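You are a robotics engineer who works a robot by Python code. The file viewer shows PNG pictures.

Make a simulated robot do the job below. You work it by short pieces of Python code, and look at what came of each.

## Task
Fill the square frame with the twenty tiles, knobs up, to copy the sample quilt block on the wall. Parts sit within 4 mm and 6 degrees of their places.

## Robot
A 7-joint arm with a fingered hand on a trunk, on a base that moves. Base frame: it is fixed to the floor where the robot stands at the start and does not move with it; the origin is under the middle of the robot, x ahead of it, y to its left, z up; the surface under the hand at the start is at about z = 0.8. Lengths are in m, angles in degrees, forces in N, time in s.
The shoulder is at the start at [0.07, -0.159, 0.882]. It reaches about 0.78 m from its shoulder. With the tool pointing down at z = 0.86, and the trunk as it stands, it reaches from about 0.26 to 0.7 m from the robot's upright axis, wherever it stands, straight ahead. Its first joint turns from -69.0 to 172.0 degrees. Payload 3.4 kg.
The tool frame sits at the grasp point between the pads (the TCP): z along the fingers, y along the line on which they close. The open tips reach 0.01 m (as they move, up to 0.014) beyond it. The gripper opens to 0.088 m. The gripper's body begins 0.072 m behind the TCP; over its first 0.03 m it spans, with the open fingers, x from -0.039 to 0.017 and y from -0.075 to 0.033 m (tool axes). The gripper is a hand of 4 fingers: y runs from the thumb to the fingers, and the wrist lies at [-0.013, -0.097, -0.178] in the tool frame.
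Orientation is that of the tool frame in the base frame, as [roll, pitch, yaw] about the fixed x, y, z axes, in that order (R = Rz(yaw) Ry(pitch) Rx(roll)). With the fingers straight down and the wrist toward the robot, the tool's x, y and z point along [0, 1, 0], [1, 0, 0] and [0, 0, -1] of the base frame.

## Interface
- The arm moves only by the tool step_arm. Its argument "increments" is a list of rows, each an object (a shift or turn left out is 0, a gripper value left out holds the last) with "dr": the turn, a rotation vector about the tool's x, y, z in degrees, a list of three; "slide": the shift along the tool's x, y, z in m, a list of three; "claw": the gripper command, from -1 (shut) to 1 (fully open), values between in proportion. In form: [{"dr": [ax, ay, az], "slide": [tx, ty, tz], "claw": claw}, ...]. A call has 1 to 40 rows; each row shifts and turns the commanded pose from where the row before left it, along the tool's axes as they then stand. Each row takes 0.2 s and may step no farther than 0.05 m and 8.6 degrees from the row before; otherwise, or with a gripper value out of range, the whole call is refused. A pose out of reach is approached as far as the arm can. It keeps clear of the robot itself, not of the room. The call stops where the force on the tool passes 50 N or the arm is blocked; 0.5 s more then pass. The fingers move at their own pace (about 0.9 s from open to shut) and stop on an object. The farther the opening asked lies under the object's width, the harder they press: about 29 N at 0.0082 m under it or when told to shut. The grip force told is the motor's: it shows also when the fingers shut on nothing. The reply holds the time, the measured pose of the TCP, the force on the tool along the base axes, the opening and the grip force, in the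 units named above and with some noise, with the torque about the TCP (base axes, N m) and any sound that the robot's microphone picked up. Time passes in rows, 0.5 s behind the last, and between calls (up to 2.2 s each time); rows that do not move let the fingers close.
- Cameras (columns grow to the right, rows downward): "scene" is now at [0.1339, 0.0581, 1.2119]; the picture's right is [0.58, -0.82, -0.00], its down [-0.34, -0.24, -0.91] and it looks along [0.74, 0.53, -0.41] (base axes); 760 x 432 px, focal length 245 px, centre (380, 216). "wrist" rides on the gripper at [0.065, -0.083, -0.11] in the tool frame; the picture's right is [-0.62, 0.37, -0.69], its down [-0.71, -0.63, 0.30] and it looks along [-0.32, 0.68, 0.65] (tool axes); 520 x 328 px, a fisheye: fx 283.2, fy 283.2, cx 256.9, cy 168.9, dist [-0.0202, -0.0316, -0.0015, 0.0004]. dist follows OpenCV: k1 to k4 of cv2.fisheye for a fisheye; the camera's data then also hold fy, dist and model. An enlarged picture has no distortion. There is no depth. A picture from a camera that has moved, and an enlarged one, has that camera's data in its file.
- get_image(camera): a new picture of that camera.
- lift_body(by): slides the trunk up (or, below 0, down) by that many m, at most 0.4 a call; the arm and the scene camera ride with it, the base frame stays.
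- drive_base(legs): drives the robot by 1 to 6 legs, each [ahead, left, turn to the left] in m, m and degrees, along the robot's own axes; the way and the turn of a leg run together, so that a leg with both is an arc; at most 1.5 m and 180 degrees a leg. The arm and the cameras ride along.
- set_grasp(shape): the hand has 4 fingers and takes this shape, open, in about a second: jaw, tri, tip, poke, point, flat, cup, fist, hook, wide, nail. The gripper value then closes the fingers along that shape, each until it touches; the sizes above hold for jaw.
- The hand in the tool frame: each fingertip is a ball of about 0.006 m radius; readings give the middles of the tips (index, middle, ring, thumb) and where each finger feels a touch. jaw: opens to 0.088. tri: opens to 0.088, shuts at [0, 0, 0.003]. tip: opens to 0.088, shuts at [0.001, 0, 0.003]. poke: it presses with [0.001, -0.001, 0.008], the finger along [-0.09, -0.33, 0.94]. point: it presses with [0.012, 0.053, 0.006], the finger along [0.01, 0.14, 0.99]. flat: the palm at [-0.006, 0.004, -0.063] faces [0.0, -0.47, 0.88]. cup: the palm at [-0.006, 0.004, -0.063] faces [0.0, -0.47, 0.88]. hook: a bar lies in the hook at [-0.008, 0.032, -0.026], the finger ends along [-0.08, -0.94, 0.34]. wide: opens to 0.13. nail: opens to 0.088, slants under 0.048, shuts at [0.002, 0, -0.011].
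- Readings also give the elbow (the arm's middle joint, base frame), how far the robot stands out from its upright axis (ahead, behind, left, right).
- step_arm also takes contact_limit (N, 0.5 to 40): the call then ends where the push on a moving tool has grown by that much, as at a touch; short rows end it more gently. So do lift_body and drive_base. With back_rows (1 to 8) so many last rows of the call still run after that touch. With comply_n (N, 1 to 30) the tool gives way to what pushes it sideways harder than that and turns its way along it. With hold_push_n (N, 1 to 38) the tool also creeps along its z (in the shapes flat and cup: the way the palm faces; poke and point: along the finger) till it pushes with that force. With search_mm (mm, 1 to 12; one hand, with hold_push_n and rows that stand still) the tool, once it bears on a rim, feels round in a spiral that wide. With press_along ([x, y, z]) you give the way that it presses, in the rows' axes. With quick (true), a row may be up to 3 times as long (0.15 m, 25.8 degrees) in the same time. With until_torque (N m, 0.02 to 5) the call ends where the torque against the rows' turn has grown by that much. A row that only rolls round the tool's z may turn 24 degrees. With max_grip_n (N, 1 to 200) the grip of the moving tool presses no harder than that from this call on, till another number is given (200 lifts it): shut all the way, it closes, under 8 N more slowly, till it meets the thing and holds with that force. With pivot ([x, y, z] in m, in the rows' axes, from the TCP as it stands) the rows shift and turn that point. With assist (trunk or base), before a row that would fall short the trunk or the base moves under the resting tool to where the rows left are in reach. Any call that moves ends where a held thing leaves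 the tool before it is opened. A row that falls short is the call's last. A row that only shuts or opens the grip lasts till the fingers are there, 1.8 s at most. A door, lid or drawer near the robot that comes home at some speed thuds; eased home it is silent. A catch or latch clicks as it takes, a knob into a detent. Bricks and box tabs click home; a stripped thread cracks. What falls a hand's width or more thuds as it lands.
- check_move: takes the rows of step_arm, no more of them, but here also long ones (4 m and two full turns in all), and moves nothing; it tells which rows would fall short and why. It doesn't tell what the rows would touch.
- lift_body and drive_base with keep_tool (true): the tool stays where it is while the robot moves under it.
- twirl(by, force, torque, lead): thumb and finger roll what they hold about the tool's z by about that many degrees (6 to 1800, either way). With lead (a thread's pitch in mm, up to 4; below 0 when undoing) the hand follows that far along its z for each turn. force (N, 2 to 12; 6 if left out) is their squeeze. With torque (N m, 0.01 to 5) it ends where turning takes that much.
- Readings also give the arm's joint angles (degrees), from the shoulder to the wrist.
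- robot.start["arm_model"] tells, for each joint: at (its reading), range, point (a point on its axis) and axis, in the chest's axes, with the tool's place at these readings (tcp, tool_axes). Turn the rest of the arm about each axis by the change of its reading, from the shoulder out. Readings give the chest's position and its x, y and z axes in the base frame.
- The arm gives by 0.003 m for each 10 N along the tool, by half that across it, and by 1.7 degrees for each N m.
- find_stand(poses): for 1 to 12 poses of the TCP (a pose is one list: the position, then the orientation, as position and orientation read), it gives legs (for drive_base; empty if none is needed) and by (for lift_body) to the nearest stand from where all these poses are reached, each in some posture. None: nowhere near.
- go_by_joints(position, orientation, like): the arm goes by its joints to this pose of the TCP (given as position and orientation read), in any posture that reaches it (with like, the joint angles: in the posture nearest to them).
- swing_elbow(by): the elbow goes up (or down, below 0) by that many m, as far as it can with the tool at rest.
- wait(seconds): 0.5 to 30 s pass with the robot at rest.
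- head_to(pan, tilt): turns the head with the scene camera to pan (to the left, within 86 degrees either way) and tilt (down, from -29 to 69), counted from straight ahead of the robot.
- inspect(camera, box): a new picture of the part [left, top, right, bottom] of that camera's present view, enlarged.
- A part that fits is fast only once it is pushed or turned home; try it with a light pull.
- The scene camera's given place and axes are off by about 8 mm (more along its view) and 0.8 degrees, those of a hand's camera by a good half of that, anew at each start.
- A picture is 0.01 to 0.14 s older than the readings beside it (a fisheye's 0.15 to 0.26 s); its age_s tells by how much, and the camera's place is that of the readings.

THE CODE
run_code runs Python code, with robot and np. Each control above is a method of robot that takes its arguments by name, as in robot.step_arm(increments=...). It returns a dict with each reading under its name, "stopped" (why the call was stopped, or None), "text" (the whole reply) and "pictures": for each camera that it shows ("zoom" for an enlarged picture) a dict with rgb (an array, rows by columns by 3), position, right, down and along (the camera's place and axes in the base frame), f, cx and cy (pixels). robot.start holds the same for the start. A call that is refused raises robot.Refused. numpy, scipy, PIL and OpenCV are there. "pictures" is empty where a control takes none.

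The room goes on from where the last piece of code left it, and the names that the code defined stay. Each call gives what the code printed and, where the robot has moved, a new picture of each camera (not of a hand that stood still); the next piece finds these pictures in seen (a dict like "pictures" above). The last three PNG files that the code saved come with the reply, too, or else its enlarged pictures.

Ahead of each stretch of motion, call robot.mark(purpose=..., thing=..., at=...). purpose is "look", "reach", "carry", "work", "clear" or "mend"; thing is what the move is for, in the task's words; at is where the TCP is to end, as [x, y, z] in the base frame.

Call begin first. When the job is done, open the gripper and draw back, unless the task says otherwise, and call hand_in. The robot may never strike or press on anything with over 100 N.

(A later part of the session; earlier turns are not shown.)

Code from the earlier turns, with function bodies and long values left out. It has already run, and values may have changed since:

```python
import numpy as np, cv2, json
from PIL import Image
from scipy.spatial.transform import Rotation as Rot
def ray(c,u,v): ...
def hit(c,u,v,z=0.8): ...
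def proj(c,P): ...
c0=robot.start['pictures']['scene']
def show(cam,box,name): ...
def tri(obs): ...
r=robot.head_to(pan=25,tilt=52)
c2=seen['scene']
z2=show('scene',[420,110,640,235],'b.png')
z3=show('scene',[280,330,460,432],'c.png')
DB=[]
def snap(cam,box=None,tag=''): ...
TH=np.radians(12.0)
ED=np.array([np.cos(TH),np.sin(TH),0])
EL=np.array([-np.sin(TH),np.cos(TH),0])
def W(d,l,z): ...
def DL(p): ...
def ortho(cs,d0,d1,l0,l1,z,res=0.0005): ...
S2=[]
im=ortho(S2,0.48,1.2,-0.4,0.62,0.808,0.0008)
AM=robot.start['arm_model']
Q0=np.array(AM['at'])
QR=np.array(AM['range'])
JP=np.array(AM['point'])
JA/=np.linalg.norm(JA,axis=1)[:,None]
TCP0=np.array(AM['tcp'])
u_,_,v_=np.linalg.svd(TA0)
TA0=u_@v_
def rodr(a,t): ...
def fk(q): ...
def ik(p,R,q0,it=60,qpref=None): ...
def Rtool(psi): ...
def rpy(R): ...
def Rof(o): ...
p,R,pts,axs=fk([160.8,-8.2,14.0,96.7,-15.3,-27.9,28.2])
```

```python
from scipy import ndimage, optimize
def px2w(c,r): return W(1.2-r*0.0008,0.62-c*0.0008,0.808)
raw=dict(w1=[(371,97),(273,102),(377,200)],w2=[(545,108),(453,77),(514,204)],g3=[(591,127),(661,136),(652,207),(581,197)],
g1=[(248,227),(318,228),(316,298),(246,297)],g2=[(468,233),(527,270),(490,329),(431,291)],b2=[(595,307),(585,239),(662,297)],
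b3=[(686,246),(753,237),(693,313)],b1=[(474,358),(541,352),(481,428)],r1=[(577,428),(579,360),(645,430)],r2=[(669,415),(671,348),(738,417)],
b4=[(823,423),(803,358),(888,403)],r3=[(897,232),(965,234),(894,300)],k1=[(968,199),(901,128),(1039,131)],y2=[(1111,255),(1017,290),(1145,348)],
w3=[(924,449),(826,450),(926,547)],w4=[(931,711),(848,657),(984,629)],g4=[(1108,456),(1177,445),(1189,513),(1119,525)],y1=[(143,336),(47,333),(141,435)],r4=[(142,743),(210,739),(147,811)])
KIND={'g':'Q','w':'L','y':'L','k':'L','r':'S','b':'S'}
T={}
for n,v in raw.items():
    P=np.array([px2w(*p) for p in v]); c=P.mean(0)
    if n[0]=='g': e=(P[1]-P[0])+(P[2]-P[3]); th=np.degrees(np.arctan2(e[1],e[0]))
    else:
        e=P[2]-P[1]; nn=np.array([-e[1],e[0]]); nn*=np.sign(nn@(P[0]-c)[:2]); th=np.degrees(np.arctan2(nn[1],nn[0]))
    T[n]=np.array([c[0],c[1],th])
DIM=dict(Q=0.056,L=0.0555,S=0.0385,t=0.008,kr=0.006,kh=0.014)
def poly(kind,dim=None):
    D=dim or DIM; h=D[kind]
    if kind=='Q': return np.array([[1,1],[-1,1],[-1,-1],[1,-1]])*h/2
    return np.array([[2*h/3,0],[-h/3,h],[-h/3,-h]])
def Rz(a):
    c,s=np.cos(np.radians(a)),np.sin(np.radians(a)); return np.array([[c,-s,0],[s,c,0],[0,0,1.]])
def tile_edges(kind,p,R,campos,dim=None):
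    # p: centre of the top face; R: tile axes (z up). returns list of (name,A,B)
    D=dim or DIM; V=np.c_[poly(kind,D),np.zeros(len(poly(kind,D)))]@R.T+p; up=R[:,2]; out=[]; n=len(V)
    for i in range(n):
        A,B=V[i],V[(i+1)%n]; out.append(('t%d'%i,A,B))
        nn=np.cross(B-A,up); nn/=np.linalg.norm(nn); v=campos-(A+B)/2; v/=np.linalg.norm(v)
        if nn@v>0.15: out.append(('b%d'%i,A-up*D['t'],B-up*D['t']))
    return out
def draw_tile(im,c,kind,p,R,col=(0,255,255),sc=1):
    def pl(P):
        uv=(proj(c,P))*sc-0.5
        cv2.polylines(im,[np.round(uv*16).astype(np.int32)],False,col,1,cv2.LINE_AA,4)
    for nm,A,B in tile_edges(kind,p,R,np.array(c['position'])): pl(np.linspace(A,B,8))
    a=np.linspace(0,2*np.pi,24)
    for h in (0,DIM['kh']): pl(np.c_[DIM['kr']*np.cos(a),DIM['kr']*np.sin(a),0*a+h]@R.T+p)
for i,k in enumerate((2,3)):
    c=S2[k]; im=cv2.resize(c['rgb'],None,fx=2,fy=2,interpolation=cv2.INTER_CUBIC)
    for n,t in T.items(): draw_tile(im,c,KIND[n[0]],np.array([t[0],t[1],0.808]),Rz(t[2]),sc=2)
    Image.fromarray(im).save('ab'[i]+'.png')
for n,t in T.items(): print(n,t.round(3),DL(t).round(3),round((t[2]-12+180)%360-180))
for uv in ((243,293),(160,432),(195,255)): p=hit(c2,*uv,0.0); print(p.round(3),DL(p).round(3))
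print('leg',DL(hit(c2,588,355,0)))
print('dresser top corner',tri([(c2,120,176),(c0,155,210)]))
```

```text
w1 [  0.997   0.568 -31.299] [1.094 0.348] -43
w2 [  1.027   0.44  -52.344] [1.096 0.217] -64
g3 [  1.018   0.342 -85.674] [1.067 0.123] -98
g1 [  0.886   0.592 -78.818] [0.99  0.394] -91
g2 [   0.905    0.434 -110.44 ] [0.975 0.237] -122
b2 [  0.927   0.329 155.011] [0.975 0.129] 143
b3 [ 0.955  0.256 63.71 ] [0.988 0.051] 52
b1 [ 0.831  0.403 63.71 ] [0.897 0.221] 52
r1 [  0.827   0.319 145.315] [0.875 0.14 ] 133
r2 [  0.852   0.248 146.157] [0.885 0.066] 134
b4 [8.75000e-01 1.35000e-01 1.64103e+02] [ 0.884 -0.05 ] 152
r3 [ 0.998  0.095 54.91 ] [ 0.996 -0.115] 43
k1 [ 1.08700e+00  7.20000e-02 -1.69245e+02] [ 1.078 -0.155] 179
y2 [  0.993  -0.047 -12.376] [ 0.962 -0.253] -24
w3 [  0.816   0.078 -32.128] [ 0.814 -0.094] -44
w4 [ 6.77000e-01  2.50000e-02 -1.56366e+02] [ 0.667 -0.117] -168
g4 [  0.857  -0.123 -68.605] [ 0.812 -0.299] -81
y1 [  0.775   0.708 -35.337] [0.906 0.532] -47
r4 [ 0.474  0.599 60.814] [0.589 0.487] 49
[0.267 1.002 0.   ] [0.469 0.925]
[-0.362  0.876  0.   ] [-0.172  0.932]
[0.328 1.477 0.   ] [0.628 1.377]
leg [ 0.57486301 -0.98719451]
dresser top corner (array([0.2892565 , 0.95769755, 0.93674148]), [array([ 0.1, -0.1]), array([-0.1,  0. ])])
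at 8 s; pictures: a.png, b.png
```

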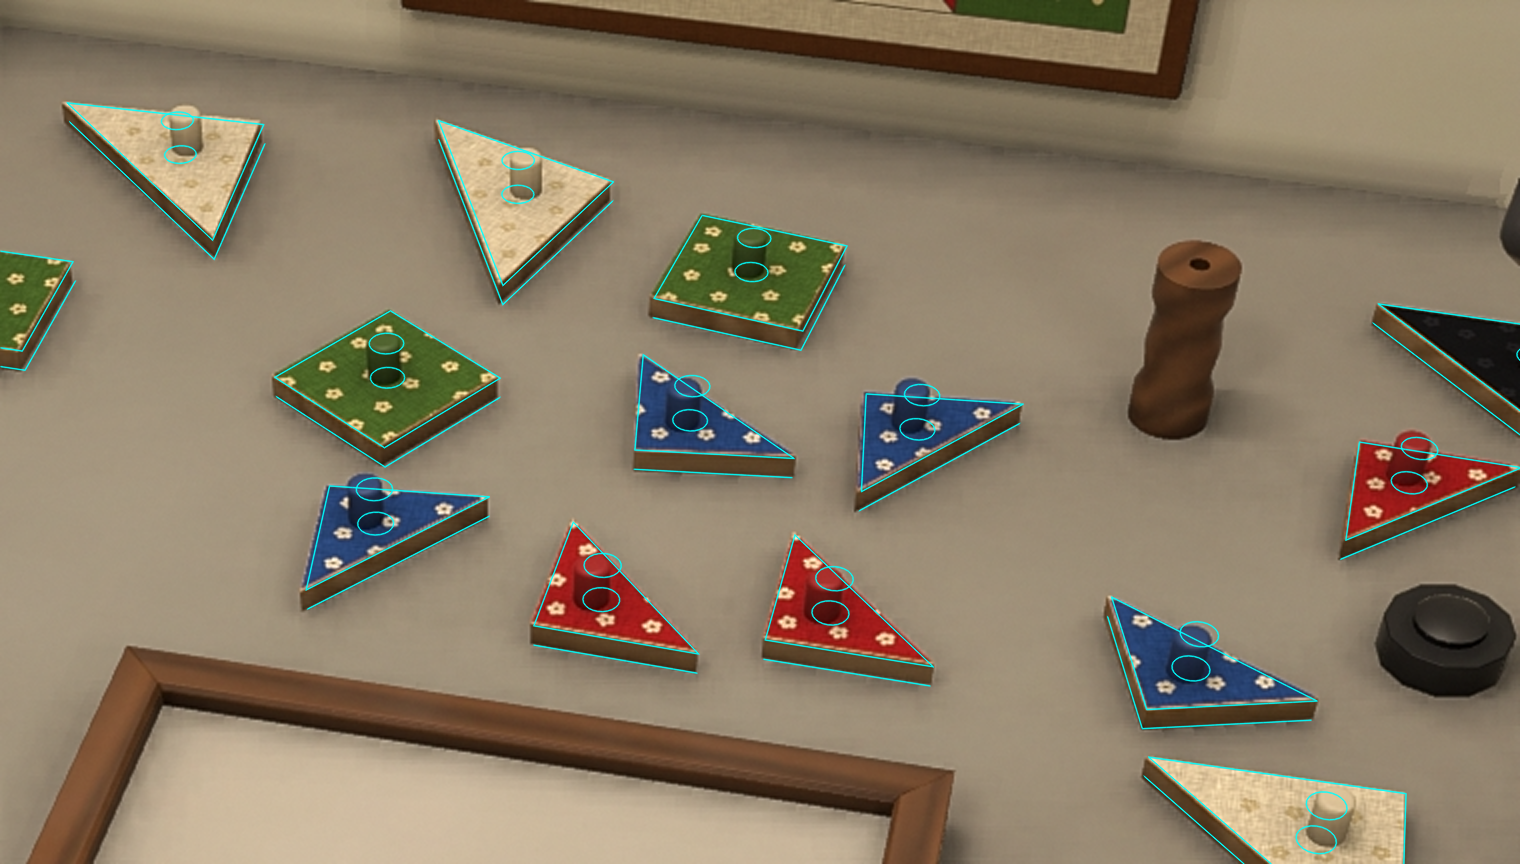

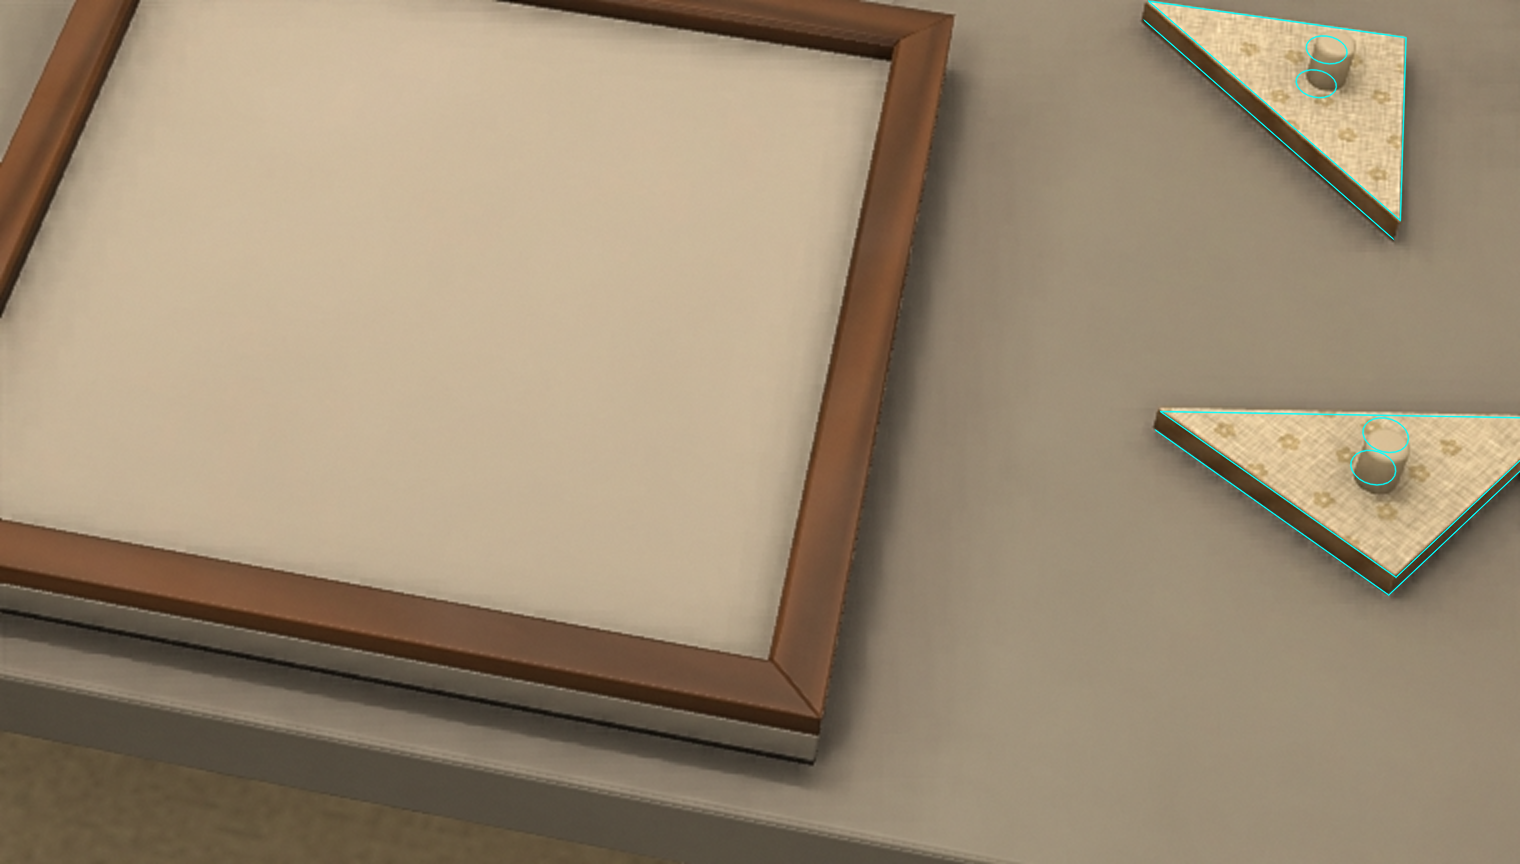

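```python
def poly(kind,dim=None):
    D=dim or DIM; h=D[kind]
    if kind=='Q': return np.array([[1,1],[-1,1],[-1,-1],[1,-1]])*h/2
    ri=h*(2**.5-1); return np.array([[h-ri,0],[-ri,h],[-ri,-h]])
for n in T:
    k=KIND[n[0]]
    if k!='Q': T[n][:2]+=(2**.5-1-1/3)*DIM[k]*np.array([np.cos(np.radians(T[n][2])),np.sin(np.radians(T[n][2]))])
LAST=r if 'position' in r else None
LAST=dict(position=[0.548,-0.0304,1.114],orientation=[-179.9,0,90.1])
def rows_from(p0,R0,poses):
    out=[]
    for p,R in poses:
        out.append(dict(slide=(R0.T@(np.array(p)-p0)).tolist(),dr=np.degrees(Rot.from_matrix(R0.T@R).as_rotvec()).tolist()))
        p0,R0=np.array(p),R
    return out
p0=np.array(LAST['position']); R0=Rof(LAST['orientation'])
import time
t=time.time()
r=robot.check_move(increments=rows_from(p0,R0,[([0.35,-0.16,0.85],Rtool(0)),([0.35,-0.16,0.85],Rtool(60)),([0.35,-0.16,0.85],Rtool(120)),([0.35,-0.16,0.85],Rtool(180))]))
print(r,time.time()-t)
r=robot.check_move(increments=rows_from(p0,R0,[([0.35,-0.16,0.85],Rtool(0)),([0.35,-0.16,0.85],Rtool(-60)),([0.35,-0.16,0.85],Rtool(-120)),([0.35,-0.16,0.85],Rtool(-179))]))
print(r)
r=robot.check_move(increments=rows_from(p0,R0,[([0.35,-0.16,0.85],Rtool(0))]+[([x,-0.16,0.82],Rtool(0)) for x in np.arange(0.6,0.76,0.02)]))
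print(r)
r=robot.check_move(increments=rows_from(p0,R0,[([0.35,-0.16,0.85],Rtool(0))]+[([x,-0.16,0.82],Rtool(0)) for x in np.arange(0.32,0.1,-0.02)]))
print(r)
```

```text
{'stopped': None, 'text': 'would fall short: row 1, 2 (row 1: joint 4 at its end (1 is at the shoulder); short by 0.056 m and 0.0 degrees; another posture of the arm reaches the last pose; with assist the robot looks for a place from which the rows are in reach)\nfingertips at the last pose, as now bent (base frame): [[0.301, -0.164, 0.848], [0.3, -0.15, 0.847], [0.3, -0.136, 0.85], [0.4, -0.159, 0.85]]', 'would fall short': 'row 1, 2 (row 1: joint 4 at its end (1 is at the shoulder); short by 0.056 m and 0.0 degrees; another posture of the arm reaches the last pose; with assist the robot looks for a place from which the rows are in reach)', 'fingertips at the last pose, as now bent (base frame)': [[0.301, -0.164, 0.848], [0.3, -0.15, 0.847], [0.3, -0.136, 0.85], [0.4, -0.159, 0.85]], 'pictures': {}} 0.3991115093231201
{'stopped': None, 'text': 'would fall short: row 1, 2, 3, 4 (row 1: joint 4 at its end (1 is at the shoulder); short by 0.056 m and 0.0 degrees; another posture of the arm reaches the last pose; with assist the robot looks for a place from which the rows are in reach)\nfingertips at the last pose, as now bent (base frame): [[0.301, -0.165, 0.848], [0.3, -0.151, 0.847], [0.299, -0.137, 0.85], [0.4, -0.158, 0.85]]', 'would fall short': 'row 1, 2, 3, 4 (row 1: joint 4 at its end (1 is at the shoulder); short by 0.056 m and 0.0 degrees; another posture of the arm reaches the last pose; with assist the robot looks for a place from which the rows are in reach)', 'fingertips at the last pose, as now bent (base frame)': [[0.301, -0.165, 0.848], [0.3, -0.151, 0.847], [0.299, -0.137, 0.85], [0.4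, -0.158, 0.85]], 'pictures': {}}
{'stopped': None, 'text': 'would fall short: row 1, 9, 10 (row 1: joint 4 at its end (1 is at the shoulder); short by 0.056 m and 0.0 degrees; no clear posture reaches the last pose from here; it does with the base 0.1 m ahead and 0.0 to the left; with assist the robot looks for a place from which the rows are in reach)\nfingertips at the last pose, as now bent (base frame): [[0.809, -0.155, 0.819], [0.81, -0.169, 0.818], [0.81, -0.183, 0.821], [0.71, -0.159, 0.82]]', 'would fall short': 'row 1, 9, 10 (row 1: joint 4 at its end (1 is at the shoulder); short by 0.056 m and 0.0 degrees; no clear posture reaches the last pose from here; it does with the base 0.1 m ahead and 0.0 to the left; with assist the robot looks for a place from which the rows are in reach)', 'fingertips at the last pose, as now bent (base frame)': [[0.809, -0.155, 0.819], [0.81, -0.169, 0.818], [0.81, -0.183, 0.821], [0.71, -0.159, 0.82]], 'pictures': {}}
{'stopped': None, 'text': 'would fall short: row 1, 2, 3, 4, 5, 6, 7, 8, 9, 10, 11, 12 (row 1: joint 4 at its end (1 is at the shoulder); short by 0.056 m and 0.0 degrees; the last pose is in reach with the trunk moved by -0.4 m; with assist the robot looks for a place from which the rows are in reach)\nfingertips at the last pose, as now bent (base frame): [[0.169, -0.154, 0.818], [0.17, -0.168, 0.817], [0.17, -0.182, 0.82], [0.07, -0.159, 0.819]]', 'would fall short': 'row 1, 2, 3, 4, 5, 6, 7, 8, 9, 10, 11, 12 (row 1: joint 4 at its end (1 is at the shoulder); short by 0.056 m and 0.0 degrees; the last pose is in reach with the trunk moved by -0.4 m; with assist the robot looks for a place from which the rows are in reach)', 'fingertips at the last pose, as now bent (base frame)': [[0.169, -0.154, 0.818], [0.17, -0.168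, 0.817], [0.17, -0.182, 0.82], [0.07, -0.159, 0.819]], 'pictures': {}}
at 8 s; pictures: scene, wrist
```

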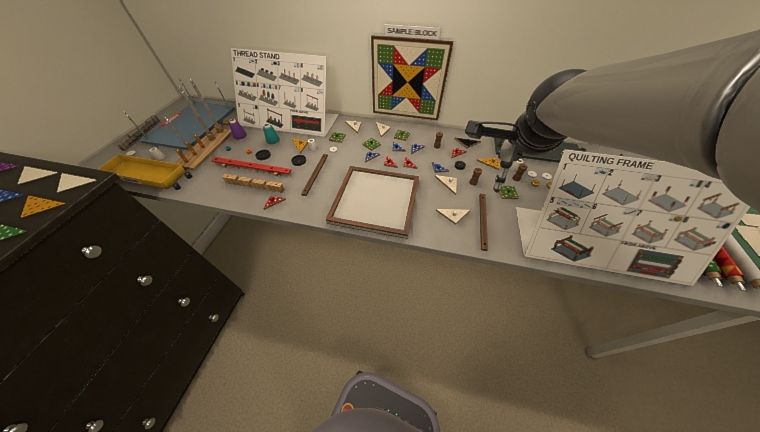

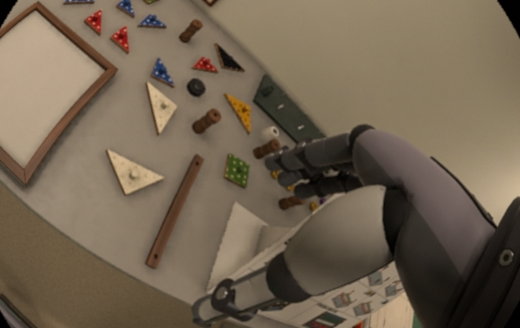

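```python
for uv in ((135,432),(200,375),(260,345),(330,332),(400,330),(500,375),(610,430)):
    print(uv,[hit(z3,*uv,z)[:2].round(3) for z in (1.25,1.15,0.8)])
robot.mark(purpose='look',thing='the room between trunk and table',at=[0.548,-0.0304,1.114])
r=robot.head_to(pan=70,tilt=68); LAST=r
print(r['text'])
c3=snap('scene',None,'s3'); print(c3['position'])
```

```text
(135, 432) [array([0.098, 0.064]), array([0.084, 0.08 ]), array([0.034, 0.138])]
(200, 375) [array([0.107, 0.059]), array([0.097, 0.073]), array([0.064, 0.122])]
(260, 345) [array([0.113, 0.053]), array([0.107, 0.064]), array([0.086, 0.102])]
(330, 332) [array([0.119, 0.045]), array([0.115, 0.052]), array([0.104, 0.074])]
(400, 330) [array([0.123, 0.036]), array([0.122, 0.038]), array([0.119, 0.043])]
(500, 375) [array([0.124, 0.022]), array([0.124, 0.015]), array([ 0.124, -0.007])]
(610, 430) [array([0.125, 0.006]), array([ 0.126, -0.009]), array([ 0.127, -0.06 ])]
t: 9.1
position: [0.548, -0.0304, 1.1141]
orientation: [-179.9, 0.0, 90.1]
force: [0.5, 0.3, -0.5]
moment: [-0.01, 0.05, 0.01]
width: 0.0878
gripper_force: 0.0
shape: jaw
fingertips: [[0.0048, 0.0492, 0.0021], [-0.0087, 0.0496, 0.0029], [-0.0232, 0.0488, 0.0001], [0.001, -0.0502, 0.0007]]
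joint angles: [160.8, -8.2, 14.0, 96.7, -15.3, -27.9, 28.2]
elbow: [0.1871, -0.1152, 1.4016]
trunk travel left (down, up): [-0.774, 0.066]
robot x, y, heading: [0.0, -0.0035, -0.2]
stands out: [0.612, 0.225, 0.222, 0.222]
chest position: [0.001, -0.0011, 1.1484]
chest axes: [[1.0, 0.0, -0.0005], [0.0, 1.0, 0.0005], [0.0005, -0.0005, 1.0]]
head pan, tilt: [69.9, 68.0]
[0.0715 0.0564 1.4149]
at 9 s; pictures: scene, wrist
```

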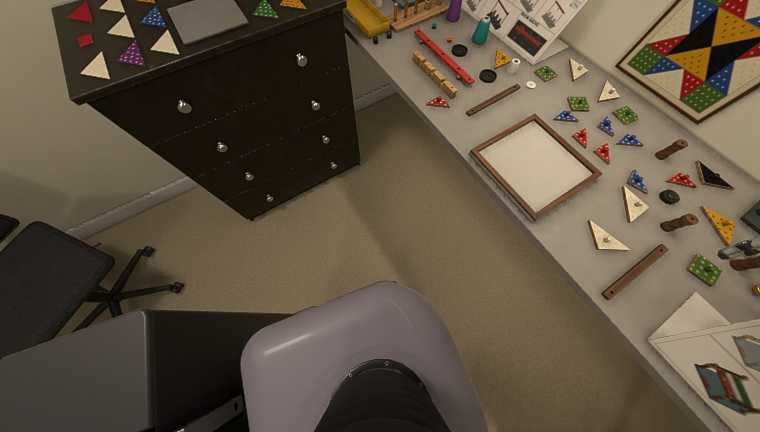

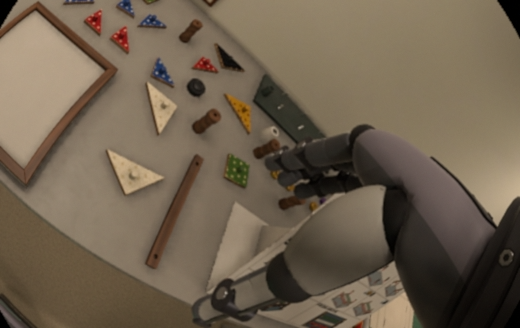

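```python
for z in (1.35,1.3,1.25,1.2): print(z,[hit(c3,*uv,z)[:2].round(3) for uv in ((145,311),(150,431),(240,355),(400,283),(485,430))])
FR=dict(c=W(0.675,0.1455,0)[:2],th=12.0,u=0.0572)
SL={ 'gTL':[(0,0),(1,0),(1,1),(0,1)],'gTR':[(3,0),(4,0),(4,1),(3,1)],'gBR':[(3,3),(4,3),(4,4),(3,4)],'gBL':[(0,3),(1,3),(1,4),(0,4)],
 'wT':[(2,1),(1,0),(3,0)],'wR':[(3,2),(4,1),(4,3)],'wB':[(2,3),(1,4),(3,4)],'wL':[(1,2),(0,1),(0,3)],
 'rT':[(1,1),(1,0),(2,1)],'rR':[(3,1),(4,1),(3,2)],'rB':[(3,3),(2,3),(3,4)],'rL':[(1,3),(1,2),(0,3)],
 'bT':[(3,1),(3,0),(2,1)],'bR':[(3,3),(3,2),(4,3)],'bB':[(1,3),(2,3),(1,4)],'bL':[(1,1),(0,1),(1,2)],
 'yT':[(2,2),(1,1),(3,1)],'yB':[(2,2),(1,3),(3,3)],'kL':[(2,2),(1,1),(1,3)],'kR':[(2,2),(3,1),(3,3)]}
def slot_local(s):
    V=np.array([[2-y,2-x] for x,y in SL[s]],float)
    if s[0]=='g': return V.mean(0),0.0
    m=(V[1]+V[2])/2; a=V[0]-m
    return m+a*(2**.5-1), np.degrees(np.arctan2(a[1],a[0]))
def slot(s):
    c,th=slot_local(s); return np.r_[FR['c']+Rz(FR['th'])[:2,:2]@c*FR['u'],th+FR['th']]
def wrap(a,p=360): return (a+p/2)%p-p/2
WR=np.array([-0.0126,-0.0969,-0.1779])
def shoulder(st):
    d,l,h=st; return np.r_[W(d,l,0)[:2]+Rz(12+h)[:2,:2]@np.array([0.0706,-0.1594]),ZSH]
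ZSH=1.21
PS=np.arange(-180,180,5.)
WOFF=np.array([Rtool(a)@WR for a in PS])
def margin(st,xy,z0,z1):
    S=shoulder(st); w=np.r_[xy,0]+WOFF
    lo=np.linalg.norm(w+[0,0,z1]-S,axis=1); hi=np.linalg.norm(w+[0,0,z0]-S,axis=1)
    m=np.minimum(lo-0.275,0.572-hi)
    # wrist must stay ahead/right of the chest
    Rb=Rz(12+st[2]); wl=(w-W(st[0],st[1],0))@Rb
    m=np.minimum(m,np.maximum(wl[:,0]-0.17,-0.2-wl[:,1]))
    # heading of hand relative to shoulder->tcp direction
    az=np.degrees(np.arctan2(*(xy-S[:2])[::-1])); rel=wrap(PS-az)
    m=np.minimum(m,np.minimum(150-rel,rel+90)*0.001)
    return m
def pairm(stA,stB,n,s):
    t=T[n]; sl=slot(s); ma=margin(stA,t[:2],0.816,0.87); mb=margin(stB,sl[:2],0.828,0.865)
    best=(-9,)
    for D in ([wrap(sl[2]-t[2])] if n[0]!='g' else [wrap(sl[2]-t[2],90)+k for k in(-90,0,90)]):
        m=np.minimum(ma,np.roll(mb,-int(round(D/5)))); i=m.argmax()
        if m[i]>best[0]: best=(m[i],PS[i],D)
    return best
from scipy.optimize import linear_sum_assignment
res=[]
for d in np.arange(0.28,0.47,0.03):
  for l in np.arange(-0.2,0.66,0.04):
    for h in (-20,0,20,40):
        st=(d,l,h); ns=list(T); ss=list(SL); M=np.zeros((len(ns),len(ss)))
        for i,n in enumerate(ns):
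            for j,s in enumerate(ss):
                if n[0]==s[0]:
                    m=pairm(st,st,n,s); M[i,j]=(1+min(m[0],0.03)-abs(m[2])*1e-4) if m[0]>0.012 else 0
        a,b=linear_sum_assignment(-M); res.append((M[a,b].sum(),st,[ns[i]+'>'+ss[j] for i,j in zip(a,b) if M[i,j]>0]))
res.sort(key=lambda x:-x[0])
for x in res[:14]: print(round(x[0],2),np.round(x[1],2),x[2])
```

```text
1.35 [array([0.017, 0.077]), array([0.018, 0.052]), array([0.038, 0.06 ]), array([0.079, 0.062]), array([0.085, 0.028])]
1.3 [array([-0.025,  0.093]), array([-0.023,  0.048]), array([0.012, 0.062]), array([0.085, 0.066]), array([0.095, 0.006])]
1.25 [array([-0.066,  0.109]), array([-0.064,  0.045]), array([-0.014,  0.064]), array([0.09, 0.07]), array([ 0.105, -0.016])]
1.2 [array([-0.108,  0.125]), array([-0.105,  0.041]), array([-0.04 ,  0.067]), array([0.096, 0.074]), array([ 0.115, -0.039])]
15.32 [ 0.34  0.   40.  ] ['g3>gBL', 'g2>gTL', 'b2>bL', 'b3>bB', 'b1>bR', 'r1>rT', 'r2>rL', 'b4>bT', 'r3>rB', 'k1>kL', 'y2>yT', 'w3>wB', 'w4>wT', 'g4>gTR', 'r4>rR']
15.31 [ 0.37  0.08 20.  ] ['g3>gTR', 'g2>gTL', 'b2>bT', 'b3>bR', 'b1>bL', 'r1>rT', 'r2>rL', 'b4>bB', 'r3>rB', 'k1>kL', 'y2>yT', 'w3>wL', 'w4>wT', 'g4>gBL', 'r4>rR']
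15.31 [ 0.34  0.04 40.  ] ['g3>gTL', 'g2>gTR', 'b2>bT', 'b3>bR', 'b1>bL', 'r1>rT', 'r2>rL', 'b4>bB', 'r3>rB', 'k1>kL', 'y2>yT', 'w3>wL', 'w4>wT', 'g4>gBL', 'r4>rR']
15.3 [0.43 0.08 0.  ] ['g3>gBL', 'g2>gTL', 'b2>bT', 'b3>bR', 'b1>bL', 'r1>rT', 'r2>rL', 'b4>bB', 'r3>rB', 'k1>kL', 'y2>yT', 'w3>wB', 'w4>wT', 'g4>gTR', 'r4>rR']
15.3 [ 0.4   0.08 20.  ] ['g3>gBL', 'g2>gTL', 'b2>bT', 'b3>bL', 'b1>bR', 'r1>rT', 'r2>rL', 'b4>bB', 'r3>rB', 'k1>kL', 'y2>yT', 'w3>wL', 'w4>wT', 'g4>gTR', 'r4>rR']
15.3 [ 0.37  0.04 20.  ] ['g3>gTL', 'g2>gTR', 'b2>bT', 'b3>bR', 'b1>bL', 'r1>rT', 'r2>rL', 'b4>bB', 'r3>rB', 'k1>kL', 'y2>yB', 'w3>wB', 'w4>wT', 'g4>gBL', 'r4>rR']
15.29 [0.43 0.12 0.  ] ['g3>gTL', 'g2>gTR', 'b2>bT', 'b3>bR', 'b1>bL', 'r1>rT', 'r2>rL', 'b4>bB', 'r3>rB', 'k1>kL', 'y2>yT', 'w3>wB', 'w4>wT', 'g4>gBL', 'r4>rR']
15.29 [ 0.37  0.04 40.  ] ['g3>gBL', 'g2>gTL', 'b2>bT', 'b3>bL', 'b1>bR', 'r1>rT', 'r2>rL', 'b4>bB', 'r3>rB', 'k1>kL', 'y2>yT', 'w3>wL', 'w4>wT', 'g4>gTR', 'r4>rR']
15.29 [ 0.43 -0.04 40.  ] ['w2>wL', 'g3>gTR', 'g2>gTL', 'b2>bL', 'b3>bR', 'b1>bB', 'r1>rB', 'r2>rL', 'b4>bT', 'r3>rR', 'k1>kL', 'y2>yB', 'w3>wB', 'g4>gBL', 'r4>rT']
15.28 [ 0.4  0.  40. ] ['w2>wL', 'g3>gTR', 'g2>gTL', 'b2>bT', 'b3>bL', 'b1>bR', 'r1>rT', 'r2>rL', 'b4>bB', 'r3>rB', 'k1>kL', 'y2>yT', 'w3>wB', 'g4>gBL', 'r4>rR']
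15.28 [ 0.4   0.44 20.  ] ['w1>wB', 'w2>wT', 'g3>gTR', 'g1>gTL', 'g2>gBR', 'b2>bL', 'b3>bR', 'b1>bB', 'r1>rR', 'r2>rL', 'b4>bT', 'w3>wR', 'w4>wL', 'y1>yB', 'r4>rT']
15.26 [0.46 0.12 0.  ] ['g3>gBL', 'g2>gTL', 'b2>bL', 'b3>bR', 'b1>bB', 'r1>rT', 'r2>rL', 'b4>bT', 'r3>rB', 'k1>kL', 'y2>yT', 'w3>wT', 'w4>wL', 'g4>gTR', 'r4>rR']
14.34 [ 0.46  0.52 40.  ] ['w1>wL', 'w2>wB', 'g3>gTR', 'g1>gTL', 'g2>gBR', 'b2>bT', 'b3>bB', 'b1>bR', 'r1>rR', 'r2>rT', 'b4>bL', 'w3>wR', 'w4>wT', 'y1>yB']
14.33 [ 0.43  0.52 40.  ] ['w1>wB', 'w2>wT', 'g3>gTR', 'g1>gTL', 'g2>gBL', 'b2>bR', 'b3>bB', 'b1>bL', 'r1>rR', 'r2>rT', 'b4>bT', 'w3>wR', 'w4>wL', 'y1>yB']
at 9 s; pictures: none, as the robot has not moved
```

```python
def margin(st,xy,z0,z1):
    S=shoulder(st); w=np.r_[xy,0]+WOFF
    lo=np.linalg.norm(w+[0,0,z1]-S,axis=1); hi=np.linalg.norm(w+[0,0,z0]-S,axis=1)
    m=np.minimum(lo-0.275,(0.572-hi)*1.3)
    Rb=Rz(12+st[2]); wl=(w-W(st[0],st[1],0))@Rb
    m=np.minimum(m,np.maximum(wl[:,0]-0.17,-0.2-wl[:,1]))
    az=np.degrees(np.arctan2(*(xy-S[:2])[::-1])); rel=wrap(PS-az)
    m=np.minimum(m,np.minimum(140-rel,rel+90)*0.001)
    return m
ns=list(T); ss=list(SL)
def table_for(st):
    M=np.full((len(ns),len(ss)),-1.); Dm=np.zeros_like(M)
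    for i,n in enumerate(ns):
        for j,s in enumerate(ss):
            if n[0]==s[0]: m=pairm(st,st,n,s); M[i,j]=m[0]; Dm[i,j]=abs(m[2])
    return M,Dm
As=[(d,l,h) for d in (0.28,0.31,0.34,0.37,0.40) for l in np.arange(-0.12,0.13,0.04) for h in (0,15,30)]
Bs=[(d,l,h) for d in (0.31,0.34,0.37,0.40,0.43) for l in np.arange(0.28,0.58,0.04) for h in (0,15,30)]
TA={a:table_for(a) for a in As}; TB={b:table_for(b) for b in Bs}
def cost(M,Dm): return np.where(M>0,np.exp(-M/0.015)+Dm*0.001,100)
res=[]
for a in As:
    Ca=cost(*TA[a])
    for b in Bs:
        Cb=cost(*TB[b]); C=np.minimum(Ca,Cb); i,j=linear_sum_assignment(C); res.append((C[i,j].sum(),a,b))
res.sort(key=lambda x:x[0])
for sc,a,b in res[:6]:
    Ca=cost(*TA[a]);Cb=cost(*TB[b]); C=np.minimum(Ca,Cb); I,J=linear_sum_assignment(C)
    print(round(sc,2),np.round(a,2),np.round(b,2))
    print('   ',[(ns[i],ss[j],'A' if Ca[i,j]<Cb[i,j] else 'B',int(TA[a][0][i,j]*1000),int(TB[b][0][i,j]*1000),int(TA[a][1][i,j])) for i,j in zip(I,J)])
```

```text
2.23 [ 0.37  0.04 30.  ] [ 0.43  0.52 30.  ]
    [('w1', 'wB', 'B', -105, 50, 43), ('w2', 'wT', 'B', -31, 39, 115), ('g3', 'gBR', 'B', -10, 60, 97), ('g1', 'gTL', 'B', -42, 53, 89), ('g2', 'gTR', 'B', 50, 91, 122), ('b2', 'bR', 'B', -9, 82, 8), ('b3', 'bL', 'A', 33, 10, 96), ('b1', 'bB', 'B', 18, 44, 6), ('r1', 'rB', 'B', 27, 32, 178), ('r2', 'rL', 'A', 68, 34, 90), ('b4', 'bT', 'B', 62, 74, 72), ('r3', 'rT', 'A', 80, -64, 92), ('k1', 'kL', 'A', 36, -164, 91), ('y2', 'yT', 'A', 45, -186, 155), ('w3', 'wL', 'A', 41, -1, 45), ('w4', 'wR', 'B', -17, 32, 101), ('g4', 'gBL', 'A', 48, -156, 80), ('y1', 'yB', 'B', -103, 44, 47), ('r4', 'rR', 'A', 37, -38, 3)]
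2.23 [ 0.4  0.  30. ] [ 0.43  0.52 30.  ]
    [('w1', 'wB', 'B', -105, 50, 43), ('w2', 'wT', 'B', -29, 39, 115), ('g3', 'gBR', 'B', 0, 60, 97), ('g1', 'gTL', 'B', -51, 53, 89), ('g2', 'gTR', 'B', 53, 91, 122), ('b2', 'bR', 'B', -3, 82, 8), ('b3', 'bL', 'A', 40, 10, 96), ('b1', 'bB', 'B', 27, 44, 6), ('r1', 'rR', 'B', 10, 57, 88), ('r2', 'rB', 'A', 35, 32, 179), ('b4', 'bT', 'B', 56, 74, 72), ('r3', 'rL', 'A', 60, -67, 177), ('k1', 'kL', 'A', 59, -164, 91), ('y2', 'yT', 'A', 47, -186, 155), ('w3', 'wL', 'A', 52, -1, 45), ('w4', 'wR', 'B', -30, 32, 101), ('g4', 'gBL', 'A', 56, -156, 80), ('y1', 'yB', 'B', -125, 44, 47), ('r4', 'rT', 'A', 37, -38, 86)]
2.25 [ 0.4   0.04 15.  ] [ 0.43  0.52 30.  ]
    [('w1', 'wB', 'B', -130, 50, 43), ('w2', 'wT', 'B', -45, 39, 115), ('g3', 'gBR', 'B', -3, 60, 97), ('g1', 'gTL', 'B', -71, 53, 89), ('g2', 'gTR', 'B', 48, 91, 122), ('b2', 'bR', 'B', -4, 82, 8), ('b3', 'bL', 'A', 31, 10, 96), ('b1', 'bB', 'B', 19, 44, 6), ('r1', 'rB', 'A', 37, 32, 178), ('r2', 'rL', 'A', 80, 34, 90), ('b4', 'bT', 'B', 66, 74, 72), ('r3', 'rT', 'A', 90, -64, 92), ('k1', 'kL', 'A', 50, -164, 91), ('y2', 'yT', 'A', 47, -186, 155), ('w3', 'wL', 'A', 54, -1, 45), ('w4', 'wR', 'B', -18, 32, 101), ('g4', 'gBL', 'A', 59, -156, 80), ('y1', 'yB', 'B', -138, 44, 47), ('r4', 'rR', 'A', 21, -38, 3)]
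2.26 [ 0.4   0.08 15.  ] [ 0.43  0.52 30.  ]
    [('w1', 'wB', 'B', -101, 50, 43), ('w2', 'wT', 'B', -30, 39, 115), ('g3', 'gBR', 'B', -11, 60, 97), ('g1', 'gTL', 'B', -37, 53, 89), ('g2', 'gTR', 'B', 50, 91, 122), ('b2', 'bR', 'B', -11, 82, 8), ('b3', 'bL', 'A', 34, 10, 96), ('b1', 'bB', 'B', 14, 44, 6), ('r1', 'rB', 'B', 24, 32, 178), ('r2', 'rL', 'A', 67, 34, 90), ('b4', 'bT', 'B', 60, 74, 72), ('r3', 'rT', 'A', 78, -64, 92), ('k1', 'kL', 'A', 32, -164, 91), ('y2', 'yT', 'A', 46, -186, 155), ('w3', 'wL', 'A', 38, -1, 45), ('w4', 'wR', 'B', -15, 32, 101), ('g4', 'gBL', 'A', 45, -156, 80), ('y1', 'yB', 'B', -97, 44, 47), ('r4', 'rR', 'A', 39, -38, 3)]
2.26 [ 0.37  0.   30.  ] [ 0.43  0.52 30.  ]
    [('w1', 'wB', 'B', -134, 50, 43), ('w2', 'wT', 'B', -47, 39, 115), ('g3', 'gBR', 'B', -3, 60, 97), ('g1', 'gTL', 'B', -76, 53, 89), ('g2', 'gTR', 'B', 48, 91, 122), ('b2', 'bR', 'B', 0, 82, 8), ('b3', 'bL', 'A', 30, 10, 96), ('b1', 'bB', 'B', 26, 44, 6), ('r1', 'rL', 'A', 80, 34, 91), ('r2', 'rB', 'A', 40, 32, 179), ('b4', 'bT', 'B', 68, 74, 72), ('r3', 'rT', 'A', 92, -64, 92), ('k1', 'kL', 'A', 53, -164, 91), ('y2', 'yT', 'A', 46, -186, 155), ('w3', 'wL', 'A', 58, -1, 45), ('w4', 'wR', 'B', -21, 32, 101), ('g4', 'gBL', 'A', 63, -156, 80), ('y1', 'yB', 'B', -144, 44, 47), ('r4', 'rR', 'A', 19, -38, 3)]
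2.26 [ 0.37  0.04 15.  ] [ 0.43  0.52 30.  ]
    [('w1', 'wB', 'B', -160, 50, 43), ('w2', 'wT', 'B', -77, 39, 115), ('g3', 'gBR', 'B', -8, 60, 97), ('g1', 'gTL', 'B', -97, 53, 89), ('g2', 'gTR', 'B', 34, 91, 57), ('b2', 'bR', 'B', 5, 82, 8), ('b3', 'bB', 'B', 2, 27, 6), ('b1', 'bL', 'A', 37, 10, 96), ('r1', 'rL', 'A', 83, 34, 91), ('r2', 'rB', 'A', 40, 32, 179), ('b4', 'bT', 'A', 78, 74, 72), ('r3', 'rT', 'A', 93, -64, 92), ('k1', 'kL', 'A', 35, -164, 91), ('y2', 'yT', 'A', 43, -186, 155), ('w3', 'wL', 'A', 61, -1, 45), ('w4', 'wR', 'B', -10, 32, 101), ('g4', 'gBL', 'A', 66, -156, 80), ('y1', 'yB', 'B', -158, 44, 47), ('r4', 'rR', 'A', 28, -38, 3)]
at 9 s; pictures: none, as the robot has not moved
```

```python
def pairm(stA,stB,n,s):
    t=T[n]; sl=slot(s); ma=margin(stA,t[:2],0.816,0.87); mb=margin(stB,sl[:2],0.828,0.865)
    best=(-9,)
    for D in ([wrap(sl[2]-t[2])] if n[0]!='g' else [wrap(sl[2]-t[2],90)+k for k in(-90,0,90)]):
        m=np.minimum(ma,np.roll(mb,-int(round(D/5)))); i=m.argmax()
        if min(m[i],0.05)-abs(D)*1e-4>min(best[0],0.05)-(abs(best[2])*1e-4 if len(best)>1 else 0): best=(m[i],PS[i],D)
    return best
def cost(M,Dm): return np.where(M>0,np.exp(-M/0.018)+(Dm/180)**2*0.4,100)
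Zs=[(d,l,h) for d in (0.16,0.2,0.24,0.28) for l in np.arange(0.0,0.36,0.04) for h in (0,15,30)]
CZ={a:cost(*table_for(a)) for a in Zs}; CA={a:cost(*table_for(a)) for a in As}; CB={a:cost(*table_for(a)) for a in Bs}
def tot(z,a,b):
    C=np.minimum(np.minimum(CZ[z],CA[a]),CB[b]); i,j=linear_sum_assignment(C); return C[i,j].sum()
rng=np.random.default_rng(0); best={}
for k in range(40):
    z,a,b=Zs[rng.integers(len(Zs))],As[rng.integers(len(As))],Bs[rng.integers(len(Bs))]
    for it in range(4):
        b=min(Bs,key=lambda x:tot(z,a,x)); a=min(As,key=lambda x:tot(z,x,b)); z=min(Zs,key=lambda x:tot(x,a,b))
    best[(z,a,b)]=tot(z,a,b)
for (z,a,b),sc in sorted(best.items(),key=lambda x:x[1])[:4]:
    print(round(sc,2),np.round(z,2),np.round(a,2),np.round(b,2))
    Cs=np.array([CZ[z],CA[a],CB[b]]); I,J=linear_sum_assignment(Cs.min(0))
    for k,st in enumerate((z,a,b)):
        print('   ','ZAB'[k],[(ns[i],ss[j])+tuple(int(x) for x in np.array(pairm(st,st,ns[i],ss[j]))*[1000,1,1]) for i,j in zip(I,J) if Cs[:,i,j].argmin()==k])
```

```text
1.96 [ 0.2   0.32 30.  ] [ 0.4  -0.12 30.  ] [ 0.43  0.52 30.  ]
    Z [('b1', 'bL', 35, 55, -96), ('w4', 'wR', 53, 50, -101), ('r4', 'rB', 44, 150, -93)]
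    A [('b3', 'bB', 72, 85, -6), ('r1', 'rT', 104, 90, 1), ('r2', 'rL', 87, 50, 90), ('r3', 'rR', 53, 110, 2), ('k1', 'kL', 100, 30, 91), ('y2', 'yB', 65, 80, 24), ('w3', 'wL', 66, 110, -45), ('g4', 'gBL', 58, 75, -9)]
    B [('w1', 'wB', 50, -35, 43), ('w2', 'wT', 39, 25, -115), ('g3', 'gBR', 60, -25, 7), ('g1', 'gTR', 84, 5, 0), ('g2', 'gTL', 53, 20, 32), ('b2', 'bR', 82, 0, -8), ('b4', 'bT', 74, -60, 72), ('y1', 'yT', 35, 135, -132)]
at 9 s; pictures: none, as the robot has not moved
```

```python
def cover(c,pts,w=126,h=72,pad=6,W_=760,H_=432):
    # greedy set of boxes that cover the given groups of world points
    boxes=[]; items=[]
    for P in pts:
        P=np.atleast_2d(P)
        if ((P-c['position'])@c['along']).min()<0.05: continue
        uv=proj(c,P); lo=uv.min(0)-pad/2; hi=uv.max(0)+pad/2
        if lo[0]<0 or lo[1]<0 or hi[0]>W_ or hi[1]>H_ or hi[0]-lo[0]>w or hi[1]-lo[1]>h: continue
        items.append(np.r_[lo,hi])
    items=np.array(items)
    while len(items):
        best=None
        for x in items[:,0]:
            for y in items[:,1]:
                m=(items[:,0]>=x)&(items[:,1]>=y)&(items[:,2]<=x+w)&(items[:,3]<=y+h)
                if best is None or m.sum()>best.sum(): best=m
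        lo=items[best][:,:2].min(0); hi=items[best][:,2:].max(0); cc=(lo+hi)/2
        x=np.clip(cc[0]-w/2,0,W_-w); y=np.clip(cc[1]-h/2,0,H_-h); boxes.append([x,y,x+w,y+h]); items=items[~best]
    return boxes
ZT=0.808
def tile_pts(n):
    t=T[n]; V=poly(KIND[n[0]]); V=np.c_[V,np.zeros(len(V))]@Rz(t[2]).T+[t[0],t[1],ZT]; return np.r_[V,V-[0,0,0.008]]
def frame_corner_groups():
    out=[]
    for a in (-1,0,1):
        for b in (-1,0,1):
            if a or b:
                p=np.r_[FR['c'],0.819]+Rz(FR['th'])@np.array([a,b,0])*0.115
                out.append(p+np.array([[.025,.025,0],[-.025,.025,0],[.025,-.025,0],[-.025,-.025,0]]))
    return out
def scene_survey(tag,names=None,frame=True):
    c=snap('scene',None,tag)
    G=[tile_pts(n) for n in (T if names is None else names)]+(frame_corner_groups() if frame else [])
    return [snap('scene',b,tag) for b in cover(c,G)]
S3=scene_survey('s3'); print(len(S3))
# wrist enlargements from the start pose
cw=snap('wrist',None,'w0')
W0=[snap('wrist',b,'w0') for b in ([60,30,180,150],[90,120,190,220],[0,100,100,200],[150,30,270,150],[40,0,140,80])]
for z in W0: print(z['f'],z['cx'],z['cy'],z['rgb'].shape)
Image.fromarray(np.vstack([np.hstack([z['rgb'] for z in W0[:2]]),np.hstack([z['rgb'] for z in W0[2:4]])])).save('a.png')
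cc=np.r_[FR['c'],0.819]+Rz(FR['th'])@np.array([1,-1,0])*0.115
z=min(S3,key=lambda z:np.linalg.norm(proj(z,cc)[0]-[380,216])); Image.fromarray(z['rgb']).resize((1520,864),Image.BICUBIC).save('b.png')
```

```text
10
728.9 723.3 540.1 (520, 520, 3)
1161.4 799.7 254.2 (520, 520, 3)
616.3 906.2 328.7 (520, 520, 3)
1024.4 460.2 588.1 (520, 520, 3)
605.8 797.5 676.0 (520, 520, 3)
at 9 s; pictures: a.png, b.png
```

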